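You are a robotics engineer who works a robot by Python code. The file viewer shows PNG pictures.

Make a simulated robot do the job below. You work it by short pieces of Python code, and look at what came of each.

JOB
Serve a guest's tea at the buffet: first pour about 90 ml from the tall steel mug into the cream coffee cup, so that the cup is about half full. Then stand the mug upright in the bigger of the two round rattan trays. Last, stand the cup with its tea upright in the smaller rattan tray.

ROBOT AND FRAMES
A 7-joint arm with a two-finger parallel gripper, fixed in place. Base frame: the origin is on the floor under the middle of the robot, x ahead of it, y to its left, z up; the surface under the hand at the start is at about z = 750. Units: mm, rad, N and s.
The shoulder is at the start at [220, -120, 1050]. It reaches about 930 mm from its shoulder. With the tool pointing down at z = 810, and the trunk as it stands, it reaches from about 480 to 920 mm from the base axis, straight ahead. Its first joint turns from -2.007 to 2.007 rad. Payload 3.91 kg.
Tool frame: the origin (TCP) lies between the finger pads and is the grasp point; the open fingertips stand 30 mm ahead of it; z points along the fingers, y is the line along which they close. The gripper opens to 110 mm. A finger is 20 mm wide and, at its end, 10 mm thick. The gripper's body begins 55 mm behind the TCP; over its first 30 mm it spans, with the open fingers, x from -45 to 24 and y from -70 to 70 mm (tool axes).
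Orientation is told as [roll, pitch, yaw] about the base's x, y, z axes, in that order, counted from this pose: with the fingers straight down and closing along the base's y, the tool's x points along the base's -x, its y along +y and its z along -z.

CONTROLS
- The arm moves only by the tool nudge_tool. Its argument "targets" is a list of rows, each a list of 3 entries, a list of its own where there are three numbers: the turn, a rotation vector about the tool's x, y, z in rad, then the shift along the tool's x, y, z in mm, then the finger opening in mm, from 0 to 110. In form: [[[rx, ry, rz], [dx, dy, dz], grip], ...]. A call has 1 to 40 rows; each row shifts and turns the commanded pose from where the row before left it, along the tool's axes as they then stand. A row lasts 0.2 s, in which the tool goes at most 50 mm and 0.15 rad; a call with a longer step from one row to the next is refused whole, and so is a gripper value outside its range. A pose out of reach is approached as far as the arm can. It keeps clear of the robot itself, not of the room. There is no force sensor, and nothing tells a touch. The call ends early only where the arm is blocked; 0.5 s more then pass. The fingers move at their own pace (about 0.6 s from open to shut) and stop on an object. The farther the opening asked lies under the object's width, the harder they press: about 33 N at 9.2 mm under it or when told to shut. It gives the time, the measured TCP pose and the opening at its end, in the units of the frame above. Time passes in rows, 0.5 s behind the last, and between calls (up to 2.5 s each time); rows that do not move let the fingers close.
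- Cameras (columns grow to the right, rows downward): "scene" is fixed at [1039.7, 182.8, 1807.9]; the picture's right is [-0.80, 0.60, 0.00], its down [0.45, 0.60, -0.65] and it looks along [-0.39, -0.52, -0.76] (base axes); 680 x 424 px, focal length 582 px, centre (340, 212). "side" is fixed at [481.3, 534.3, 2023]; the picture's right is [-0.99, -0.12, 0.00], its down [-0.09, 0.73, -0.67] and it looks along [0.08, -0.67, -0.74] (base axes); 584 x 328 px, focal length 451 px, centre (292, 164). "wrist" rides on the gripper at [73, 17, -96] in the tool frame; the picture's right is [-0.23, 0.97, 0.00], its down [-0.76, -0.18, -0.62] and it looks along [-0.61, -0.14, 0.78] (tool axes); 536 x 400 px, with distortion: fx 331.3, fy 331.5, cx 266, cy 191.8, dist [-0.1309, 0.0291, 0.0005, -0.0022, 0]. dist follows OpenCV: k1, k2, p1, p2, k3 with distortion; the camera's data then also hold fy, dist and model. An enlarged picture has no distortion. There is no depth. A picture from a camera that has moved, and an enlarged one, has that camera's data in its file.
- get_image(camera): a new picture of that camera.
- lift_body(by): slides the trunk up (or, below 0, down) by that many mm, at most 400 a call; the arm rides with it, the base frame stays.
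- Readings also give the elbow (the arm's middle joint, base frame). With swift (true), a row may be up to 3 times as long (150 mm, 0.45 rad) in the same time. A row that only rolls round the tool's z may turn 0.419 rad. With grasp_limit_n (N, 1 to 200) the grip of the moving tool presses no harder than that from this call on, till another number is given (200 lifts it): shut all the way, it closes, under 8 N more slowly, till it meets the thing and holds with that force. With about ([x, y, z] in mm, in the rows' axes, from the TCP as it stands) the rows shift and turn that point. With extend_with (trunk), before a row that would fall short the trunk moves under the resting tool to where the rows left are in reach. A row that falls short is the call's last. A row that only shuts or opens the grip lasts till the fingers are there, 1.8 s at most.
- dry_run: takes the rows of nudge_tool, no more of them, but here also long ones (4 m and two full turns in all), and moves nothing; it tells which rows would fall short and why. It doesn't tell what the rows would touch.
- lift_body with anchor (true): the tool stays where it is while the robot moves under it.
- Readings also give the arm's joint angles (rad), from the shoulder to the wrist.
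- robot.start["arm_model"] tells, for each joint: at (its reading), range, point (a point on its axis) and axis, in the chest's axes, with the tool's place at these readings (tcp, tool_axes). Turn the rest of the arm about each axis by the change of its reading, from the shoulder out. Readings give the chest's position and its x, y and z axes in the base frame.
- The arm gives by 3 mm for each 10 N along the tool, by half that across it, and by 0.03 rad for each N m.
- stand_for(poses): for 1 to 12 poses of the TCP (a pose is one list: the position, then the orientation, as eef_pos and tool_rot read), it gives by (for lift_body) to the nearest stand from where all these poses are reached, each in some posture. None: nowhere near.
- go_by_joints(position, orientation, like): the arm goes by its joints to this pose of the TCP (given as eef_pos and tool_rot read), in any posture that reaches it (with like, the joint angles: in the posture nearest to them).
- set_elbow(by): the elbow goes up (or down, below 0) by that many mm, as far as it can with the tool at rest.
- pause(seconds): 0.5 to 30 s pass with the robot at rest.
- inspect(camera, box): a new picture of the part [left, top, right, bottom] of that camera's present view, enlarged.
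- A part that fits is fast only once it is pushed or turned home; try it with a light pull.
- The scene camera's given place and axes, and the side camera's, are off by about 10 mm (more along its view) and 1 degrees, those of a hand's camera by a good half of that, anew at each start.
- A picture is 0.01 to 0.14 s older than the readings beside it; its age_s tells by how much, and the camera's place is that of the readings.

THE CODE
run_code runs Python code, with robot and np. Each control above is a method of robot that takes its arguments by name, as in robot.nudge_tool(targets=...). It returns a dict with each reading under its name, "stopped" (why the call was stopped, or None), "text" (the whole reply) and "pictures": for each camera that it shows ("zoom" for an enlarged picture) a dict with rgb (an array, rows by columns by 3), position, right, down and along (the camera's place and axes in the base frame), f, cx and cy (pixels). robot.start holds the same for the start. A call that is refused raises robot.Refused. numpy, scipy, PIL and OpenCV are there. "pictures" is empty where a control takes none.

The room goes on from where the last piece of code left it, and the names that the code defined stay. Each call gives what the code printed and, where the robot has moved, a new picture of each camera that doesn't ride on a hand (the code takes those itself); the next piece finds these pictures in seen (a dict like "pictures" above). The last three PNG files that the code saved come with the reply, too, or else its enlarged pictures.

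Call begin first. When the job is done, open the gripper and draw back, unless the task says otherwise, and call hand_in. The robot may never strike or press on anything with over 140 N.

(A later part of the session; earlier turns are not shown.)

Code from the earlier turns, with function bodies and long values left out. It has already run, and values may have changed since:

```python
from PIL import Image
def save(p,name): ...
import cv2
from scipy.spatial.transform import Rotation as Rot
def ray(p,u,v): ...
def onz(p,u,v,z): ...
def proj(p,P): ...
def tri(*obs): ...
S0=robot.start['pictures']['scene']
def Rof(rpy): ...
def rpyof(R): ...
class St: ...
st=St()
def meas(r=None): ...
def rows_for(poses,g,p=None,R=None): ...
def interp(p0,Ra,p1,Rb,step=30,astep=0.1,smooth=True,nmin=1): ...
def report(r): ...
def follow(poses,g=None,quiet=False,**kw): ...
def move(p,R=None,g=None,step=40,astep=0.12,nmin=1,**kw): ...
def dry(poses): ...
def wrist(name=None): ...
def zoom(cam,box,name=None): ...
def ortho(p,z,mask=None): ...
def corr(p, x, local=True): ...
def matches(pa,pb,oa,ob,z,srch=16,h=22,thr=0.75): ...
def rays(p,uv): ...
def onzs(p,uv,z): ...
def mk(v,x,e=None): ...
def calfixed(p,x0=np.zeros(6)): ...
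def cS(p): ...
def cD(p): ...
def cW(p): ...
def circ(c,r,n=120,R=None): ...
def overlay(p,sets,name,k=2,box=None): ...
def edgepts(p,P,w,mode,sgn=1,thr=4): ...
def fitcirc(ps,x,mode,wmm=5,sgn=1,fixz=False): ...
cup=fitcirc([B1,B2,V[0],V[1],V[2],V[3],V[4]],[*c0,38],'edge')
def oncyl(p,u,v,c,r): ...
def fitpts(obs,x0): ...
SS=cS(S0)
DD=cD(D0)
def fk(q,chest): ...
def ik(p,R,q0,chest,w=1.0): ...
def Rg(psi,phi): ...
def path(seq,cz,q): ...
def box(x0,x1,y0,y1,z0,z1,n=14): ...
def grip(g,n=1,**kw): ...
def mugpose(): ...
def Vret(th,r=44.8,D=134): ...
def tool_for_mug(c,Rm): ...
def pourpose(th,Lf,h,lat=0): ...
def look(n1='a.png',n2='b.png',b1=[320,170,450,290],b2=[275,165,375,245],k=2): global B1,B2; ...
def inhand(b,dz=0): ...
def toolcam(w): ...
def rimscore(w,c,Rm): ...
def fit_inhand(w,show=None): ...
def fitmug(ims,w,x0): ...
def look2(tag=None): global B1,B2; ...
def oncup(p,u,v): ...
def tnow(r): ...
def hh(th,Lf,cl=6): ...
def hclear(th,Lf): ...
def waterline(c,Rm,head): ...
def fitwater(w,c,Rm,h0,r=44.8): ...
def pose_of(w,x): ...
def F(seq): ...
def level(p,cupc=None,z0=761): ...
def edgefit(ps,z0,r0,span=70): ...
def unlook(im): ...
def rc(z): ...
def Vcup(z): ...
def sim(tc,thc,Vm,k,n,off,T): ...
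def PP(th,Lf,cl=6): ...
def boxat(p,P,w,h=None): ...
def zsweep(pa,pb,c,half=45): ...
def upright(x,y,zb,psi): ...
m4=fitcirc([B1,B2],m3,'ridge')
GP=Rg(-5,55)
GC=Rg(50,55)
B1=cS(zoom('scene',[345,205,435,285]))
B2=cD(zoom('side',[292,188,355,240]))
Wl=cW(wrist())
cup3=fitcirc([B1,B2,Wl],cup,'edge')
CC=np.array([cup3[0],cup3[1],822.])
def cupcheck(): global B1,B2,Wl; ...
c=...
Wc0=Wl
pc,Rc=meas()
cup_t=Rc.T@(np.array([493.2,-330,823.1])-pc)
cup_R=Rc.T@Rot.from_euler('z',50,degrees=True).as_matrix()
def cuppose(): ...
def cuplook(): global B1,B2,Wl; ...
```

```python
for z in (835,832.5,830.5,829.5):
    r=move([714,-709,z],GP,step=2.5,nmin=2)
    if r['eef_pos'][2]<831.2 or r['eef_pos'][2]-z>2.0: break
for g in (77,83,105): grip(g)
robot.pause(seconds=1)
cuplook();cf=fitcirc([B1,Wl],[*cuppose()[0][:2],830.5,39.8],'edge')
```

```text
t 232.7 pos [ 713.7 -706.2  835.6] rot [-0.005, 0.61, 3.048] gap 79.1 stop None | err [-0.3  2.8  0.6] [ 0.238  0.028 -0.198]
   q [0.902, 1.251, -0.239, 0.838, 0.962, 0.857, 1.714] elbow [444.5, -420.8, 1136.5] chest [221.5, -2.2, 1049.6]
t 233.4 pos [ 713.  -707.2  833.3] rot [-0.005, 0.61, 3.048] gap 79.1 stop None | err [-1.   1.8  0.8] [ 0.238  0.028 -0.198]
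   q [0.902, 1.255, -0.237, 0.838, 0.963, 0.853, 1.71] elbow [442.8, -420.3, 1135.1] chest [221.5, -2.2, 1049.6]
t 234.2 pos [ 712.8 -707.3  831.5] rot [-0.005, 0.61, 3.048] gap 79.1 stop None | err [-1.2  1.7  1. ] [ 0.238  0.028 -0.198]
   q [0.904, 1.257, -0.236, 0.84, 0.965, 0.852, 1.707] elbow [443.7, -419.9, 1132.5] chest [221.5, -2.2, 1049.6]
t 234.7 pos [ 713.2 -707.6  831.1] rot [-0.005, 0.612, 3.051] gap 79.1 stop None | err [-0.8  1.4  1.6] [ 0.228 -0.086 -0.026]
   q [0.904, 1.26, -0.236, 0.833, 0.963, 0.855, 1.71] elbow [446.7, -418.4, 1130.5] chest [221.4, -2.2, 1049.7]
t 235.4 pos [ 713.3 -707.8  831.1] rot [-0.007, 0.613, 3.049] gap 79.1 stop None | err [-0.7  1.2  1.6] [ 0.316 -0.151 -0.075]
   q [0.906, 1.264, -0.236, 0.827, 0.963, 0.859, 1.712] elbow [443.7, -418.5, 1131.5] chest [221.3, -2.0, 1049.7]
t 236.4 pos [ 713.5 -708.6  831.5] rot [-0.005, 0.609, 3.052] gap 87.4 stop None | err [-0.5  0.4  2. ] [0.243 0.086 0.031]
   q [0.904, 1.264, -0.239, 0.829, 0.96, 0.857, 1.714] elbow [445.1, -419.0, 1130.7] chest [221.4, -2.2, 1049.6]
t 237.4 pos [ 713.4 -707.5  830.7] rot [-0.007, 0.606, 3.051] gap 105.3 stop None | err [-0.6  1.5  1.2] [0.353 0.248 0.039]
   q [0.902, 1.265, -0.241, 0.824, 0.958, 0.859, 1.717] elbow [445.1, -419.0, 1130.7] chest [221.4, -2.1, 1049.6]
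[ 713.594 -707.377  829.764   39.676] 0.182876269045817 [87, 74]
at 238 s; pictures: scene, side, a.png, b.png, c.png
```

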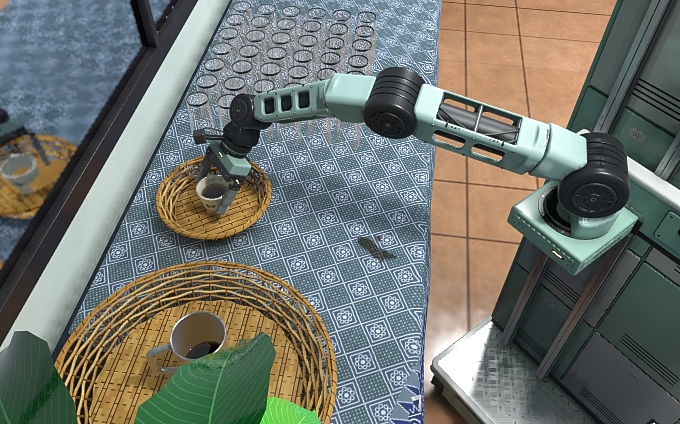

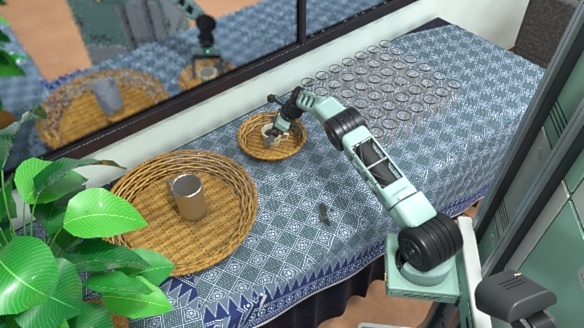

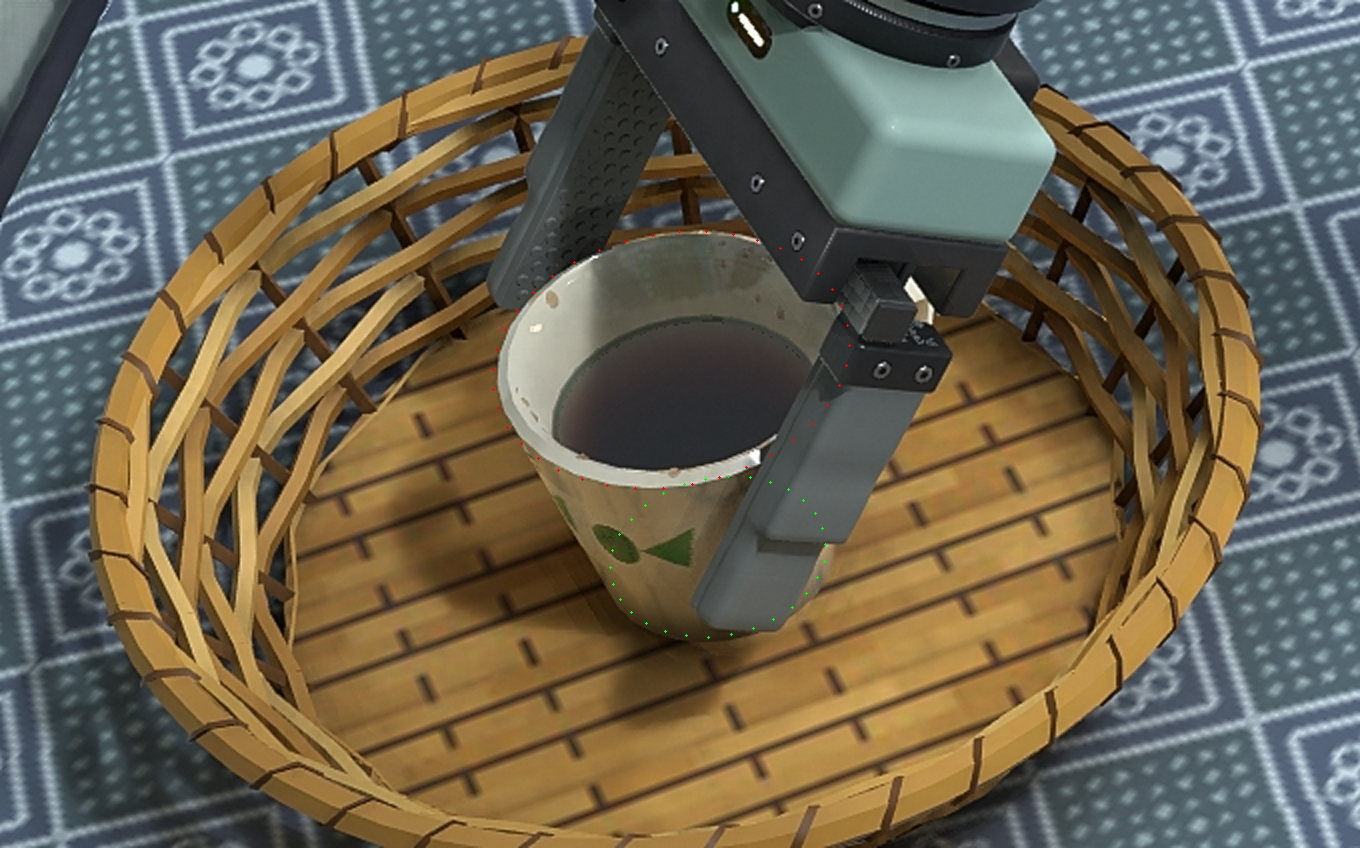

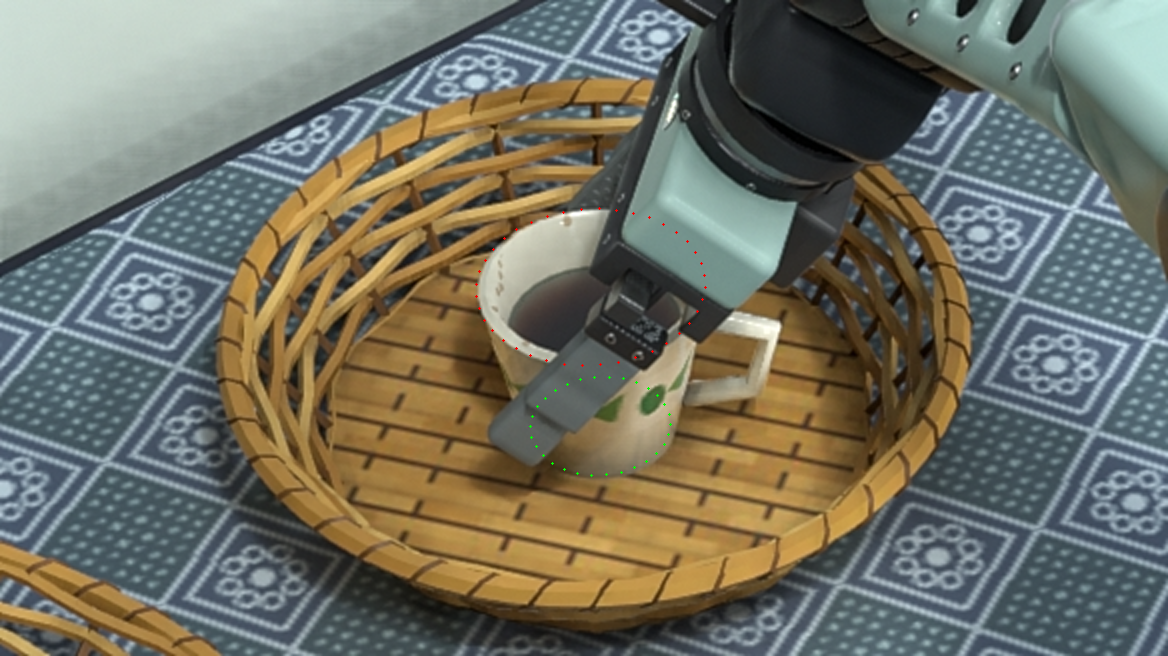

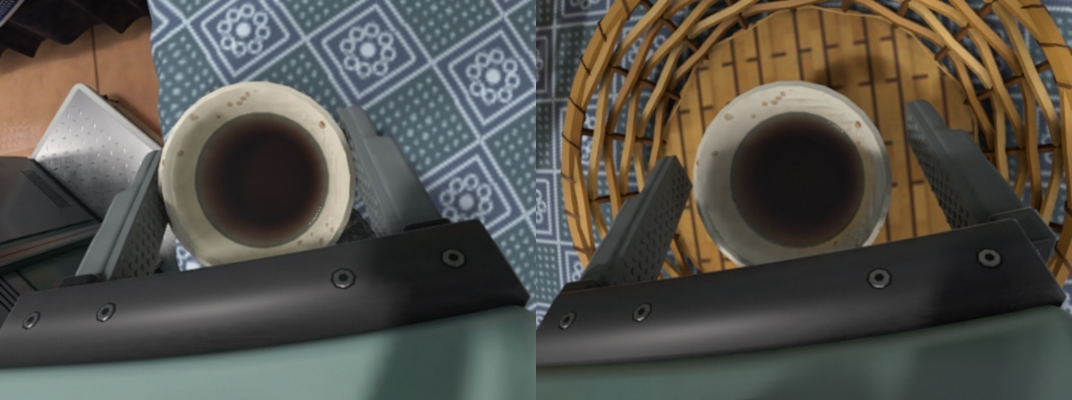

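```python
move(st.p-st.R[:,2]*110,g=110,step=16,quiet=True)
move([540,-520,1060],Rg(40,65),step=35,quiet=True)
dry([([330,-470,1090],Rg(90,88))])
move([330,-470,1090],Rg(90,88),step=35)
robot.pause(seconds=2)
B1=cS(zoom('scene',boxat(SS,cf[:3]-[0,0,25],42)));B2=cD(zoom('side',boxat(DD,cf[:3]-[0,0,25],30)))
cf=fitcirc([B1,B2],cf,'edge');print('level',level(B1,cf,761+cf[2]-823.1),level(B2,cf,761+cf[2]-823.1))
save(B1,'a.png')
P1=cS(zoom('scene',[340,220,420,275],'b.png'))
M1=cS(zoom('scene',boxat(SS,m4[:3]-[0,0,45],55)));M2=cD(zoom('side',boxat(DD,m4[:3]-[0,0,45],42)));print(fitcirc([M1,M2],m4,'ridge'))
now=robot.get_image(camera='scene')['pictures']['scene']
d=np.abs(cv2.GaussianBlur(np.asarray(now['rgb']).astype(np.float32),(0,0),1)-cv2.GaussianBlur(np.asarray(S0['rgb']).astype(np.float32),(0,0),1)).mean(2)
Image.fromarray(np.hstack([np.asarray(now['rgb']).astype(np.uint8),np.repeat(np.clip(d*4,0,255).astype(np.uint8)[...,None],3,2)])).save('c.png')
```

```text
every row is in reach
t 247.3 pos [ 328.2 -469.8 1092.5] rot [0.0, 0.042, -1.568] gap 110.1 stop None | err [-1.8  0.2  2.5] [0.406 0.001 0.16 ]
   q [0.998, 0.059, -0.291, 2.023, 0.033, 1.101, 0.265] elbow [242.9, -176.5, 1430.1] chest [220.9, -1.6, 1049.7]
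[ 713.481 -707.265  829.759   39.733] 0.16370129326036675 [113, 115]
level (np.float64(804.25), np.float64(92.9)) (np.float64(804.25), np.float64(92.9))
[ 931.318 -350.197  902.745   46.221] 0.23114913598853093 [80, 82]
[ 931.318 -350.197  902.745   46.221]
at 249 s; pictures: scene, side, a.png, b.png, c.png
```

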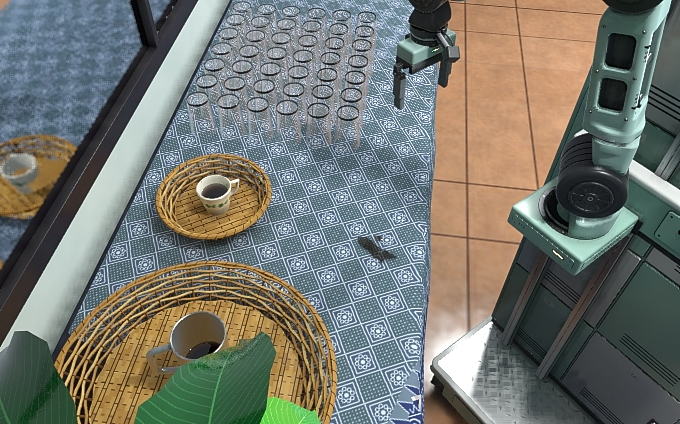

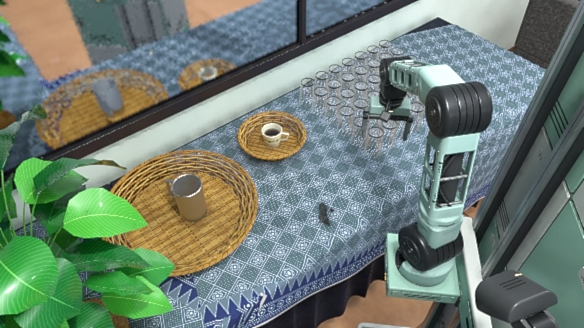

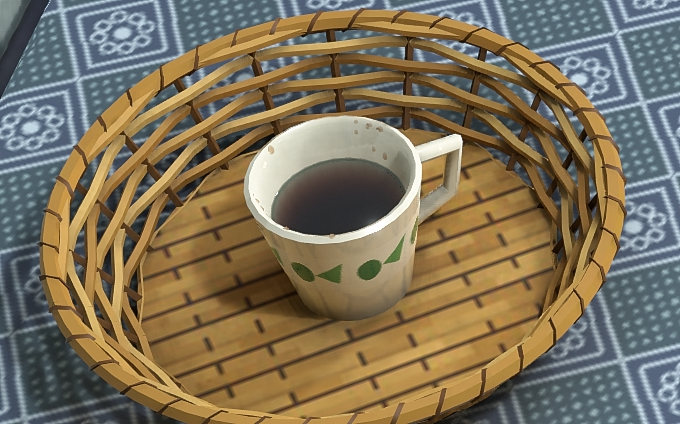

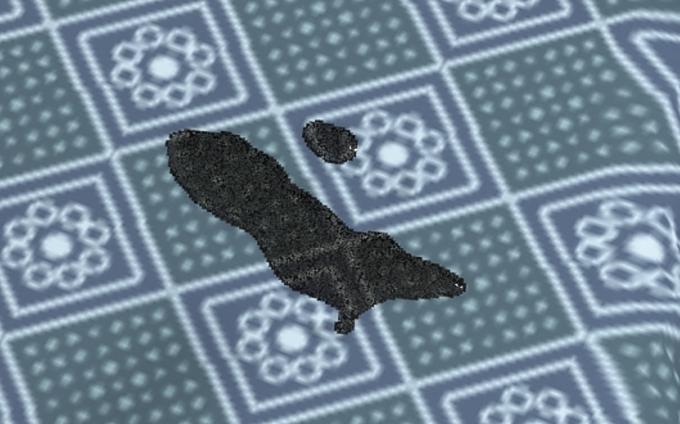

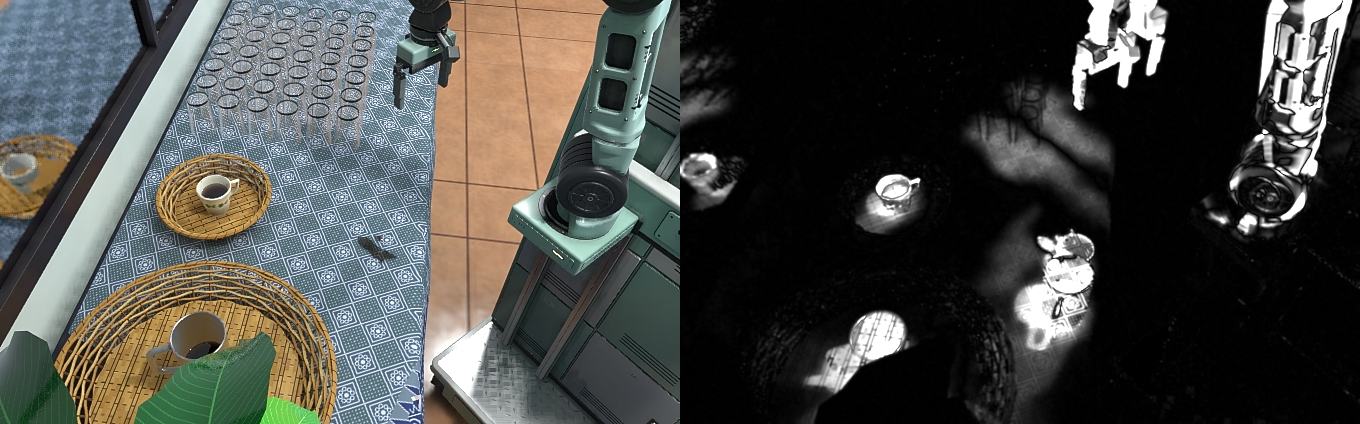

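Request:
hand_in()

```text
Handed in.
```

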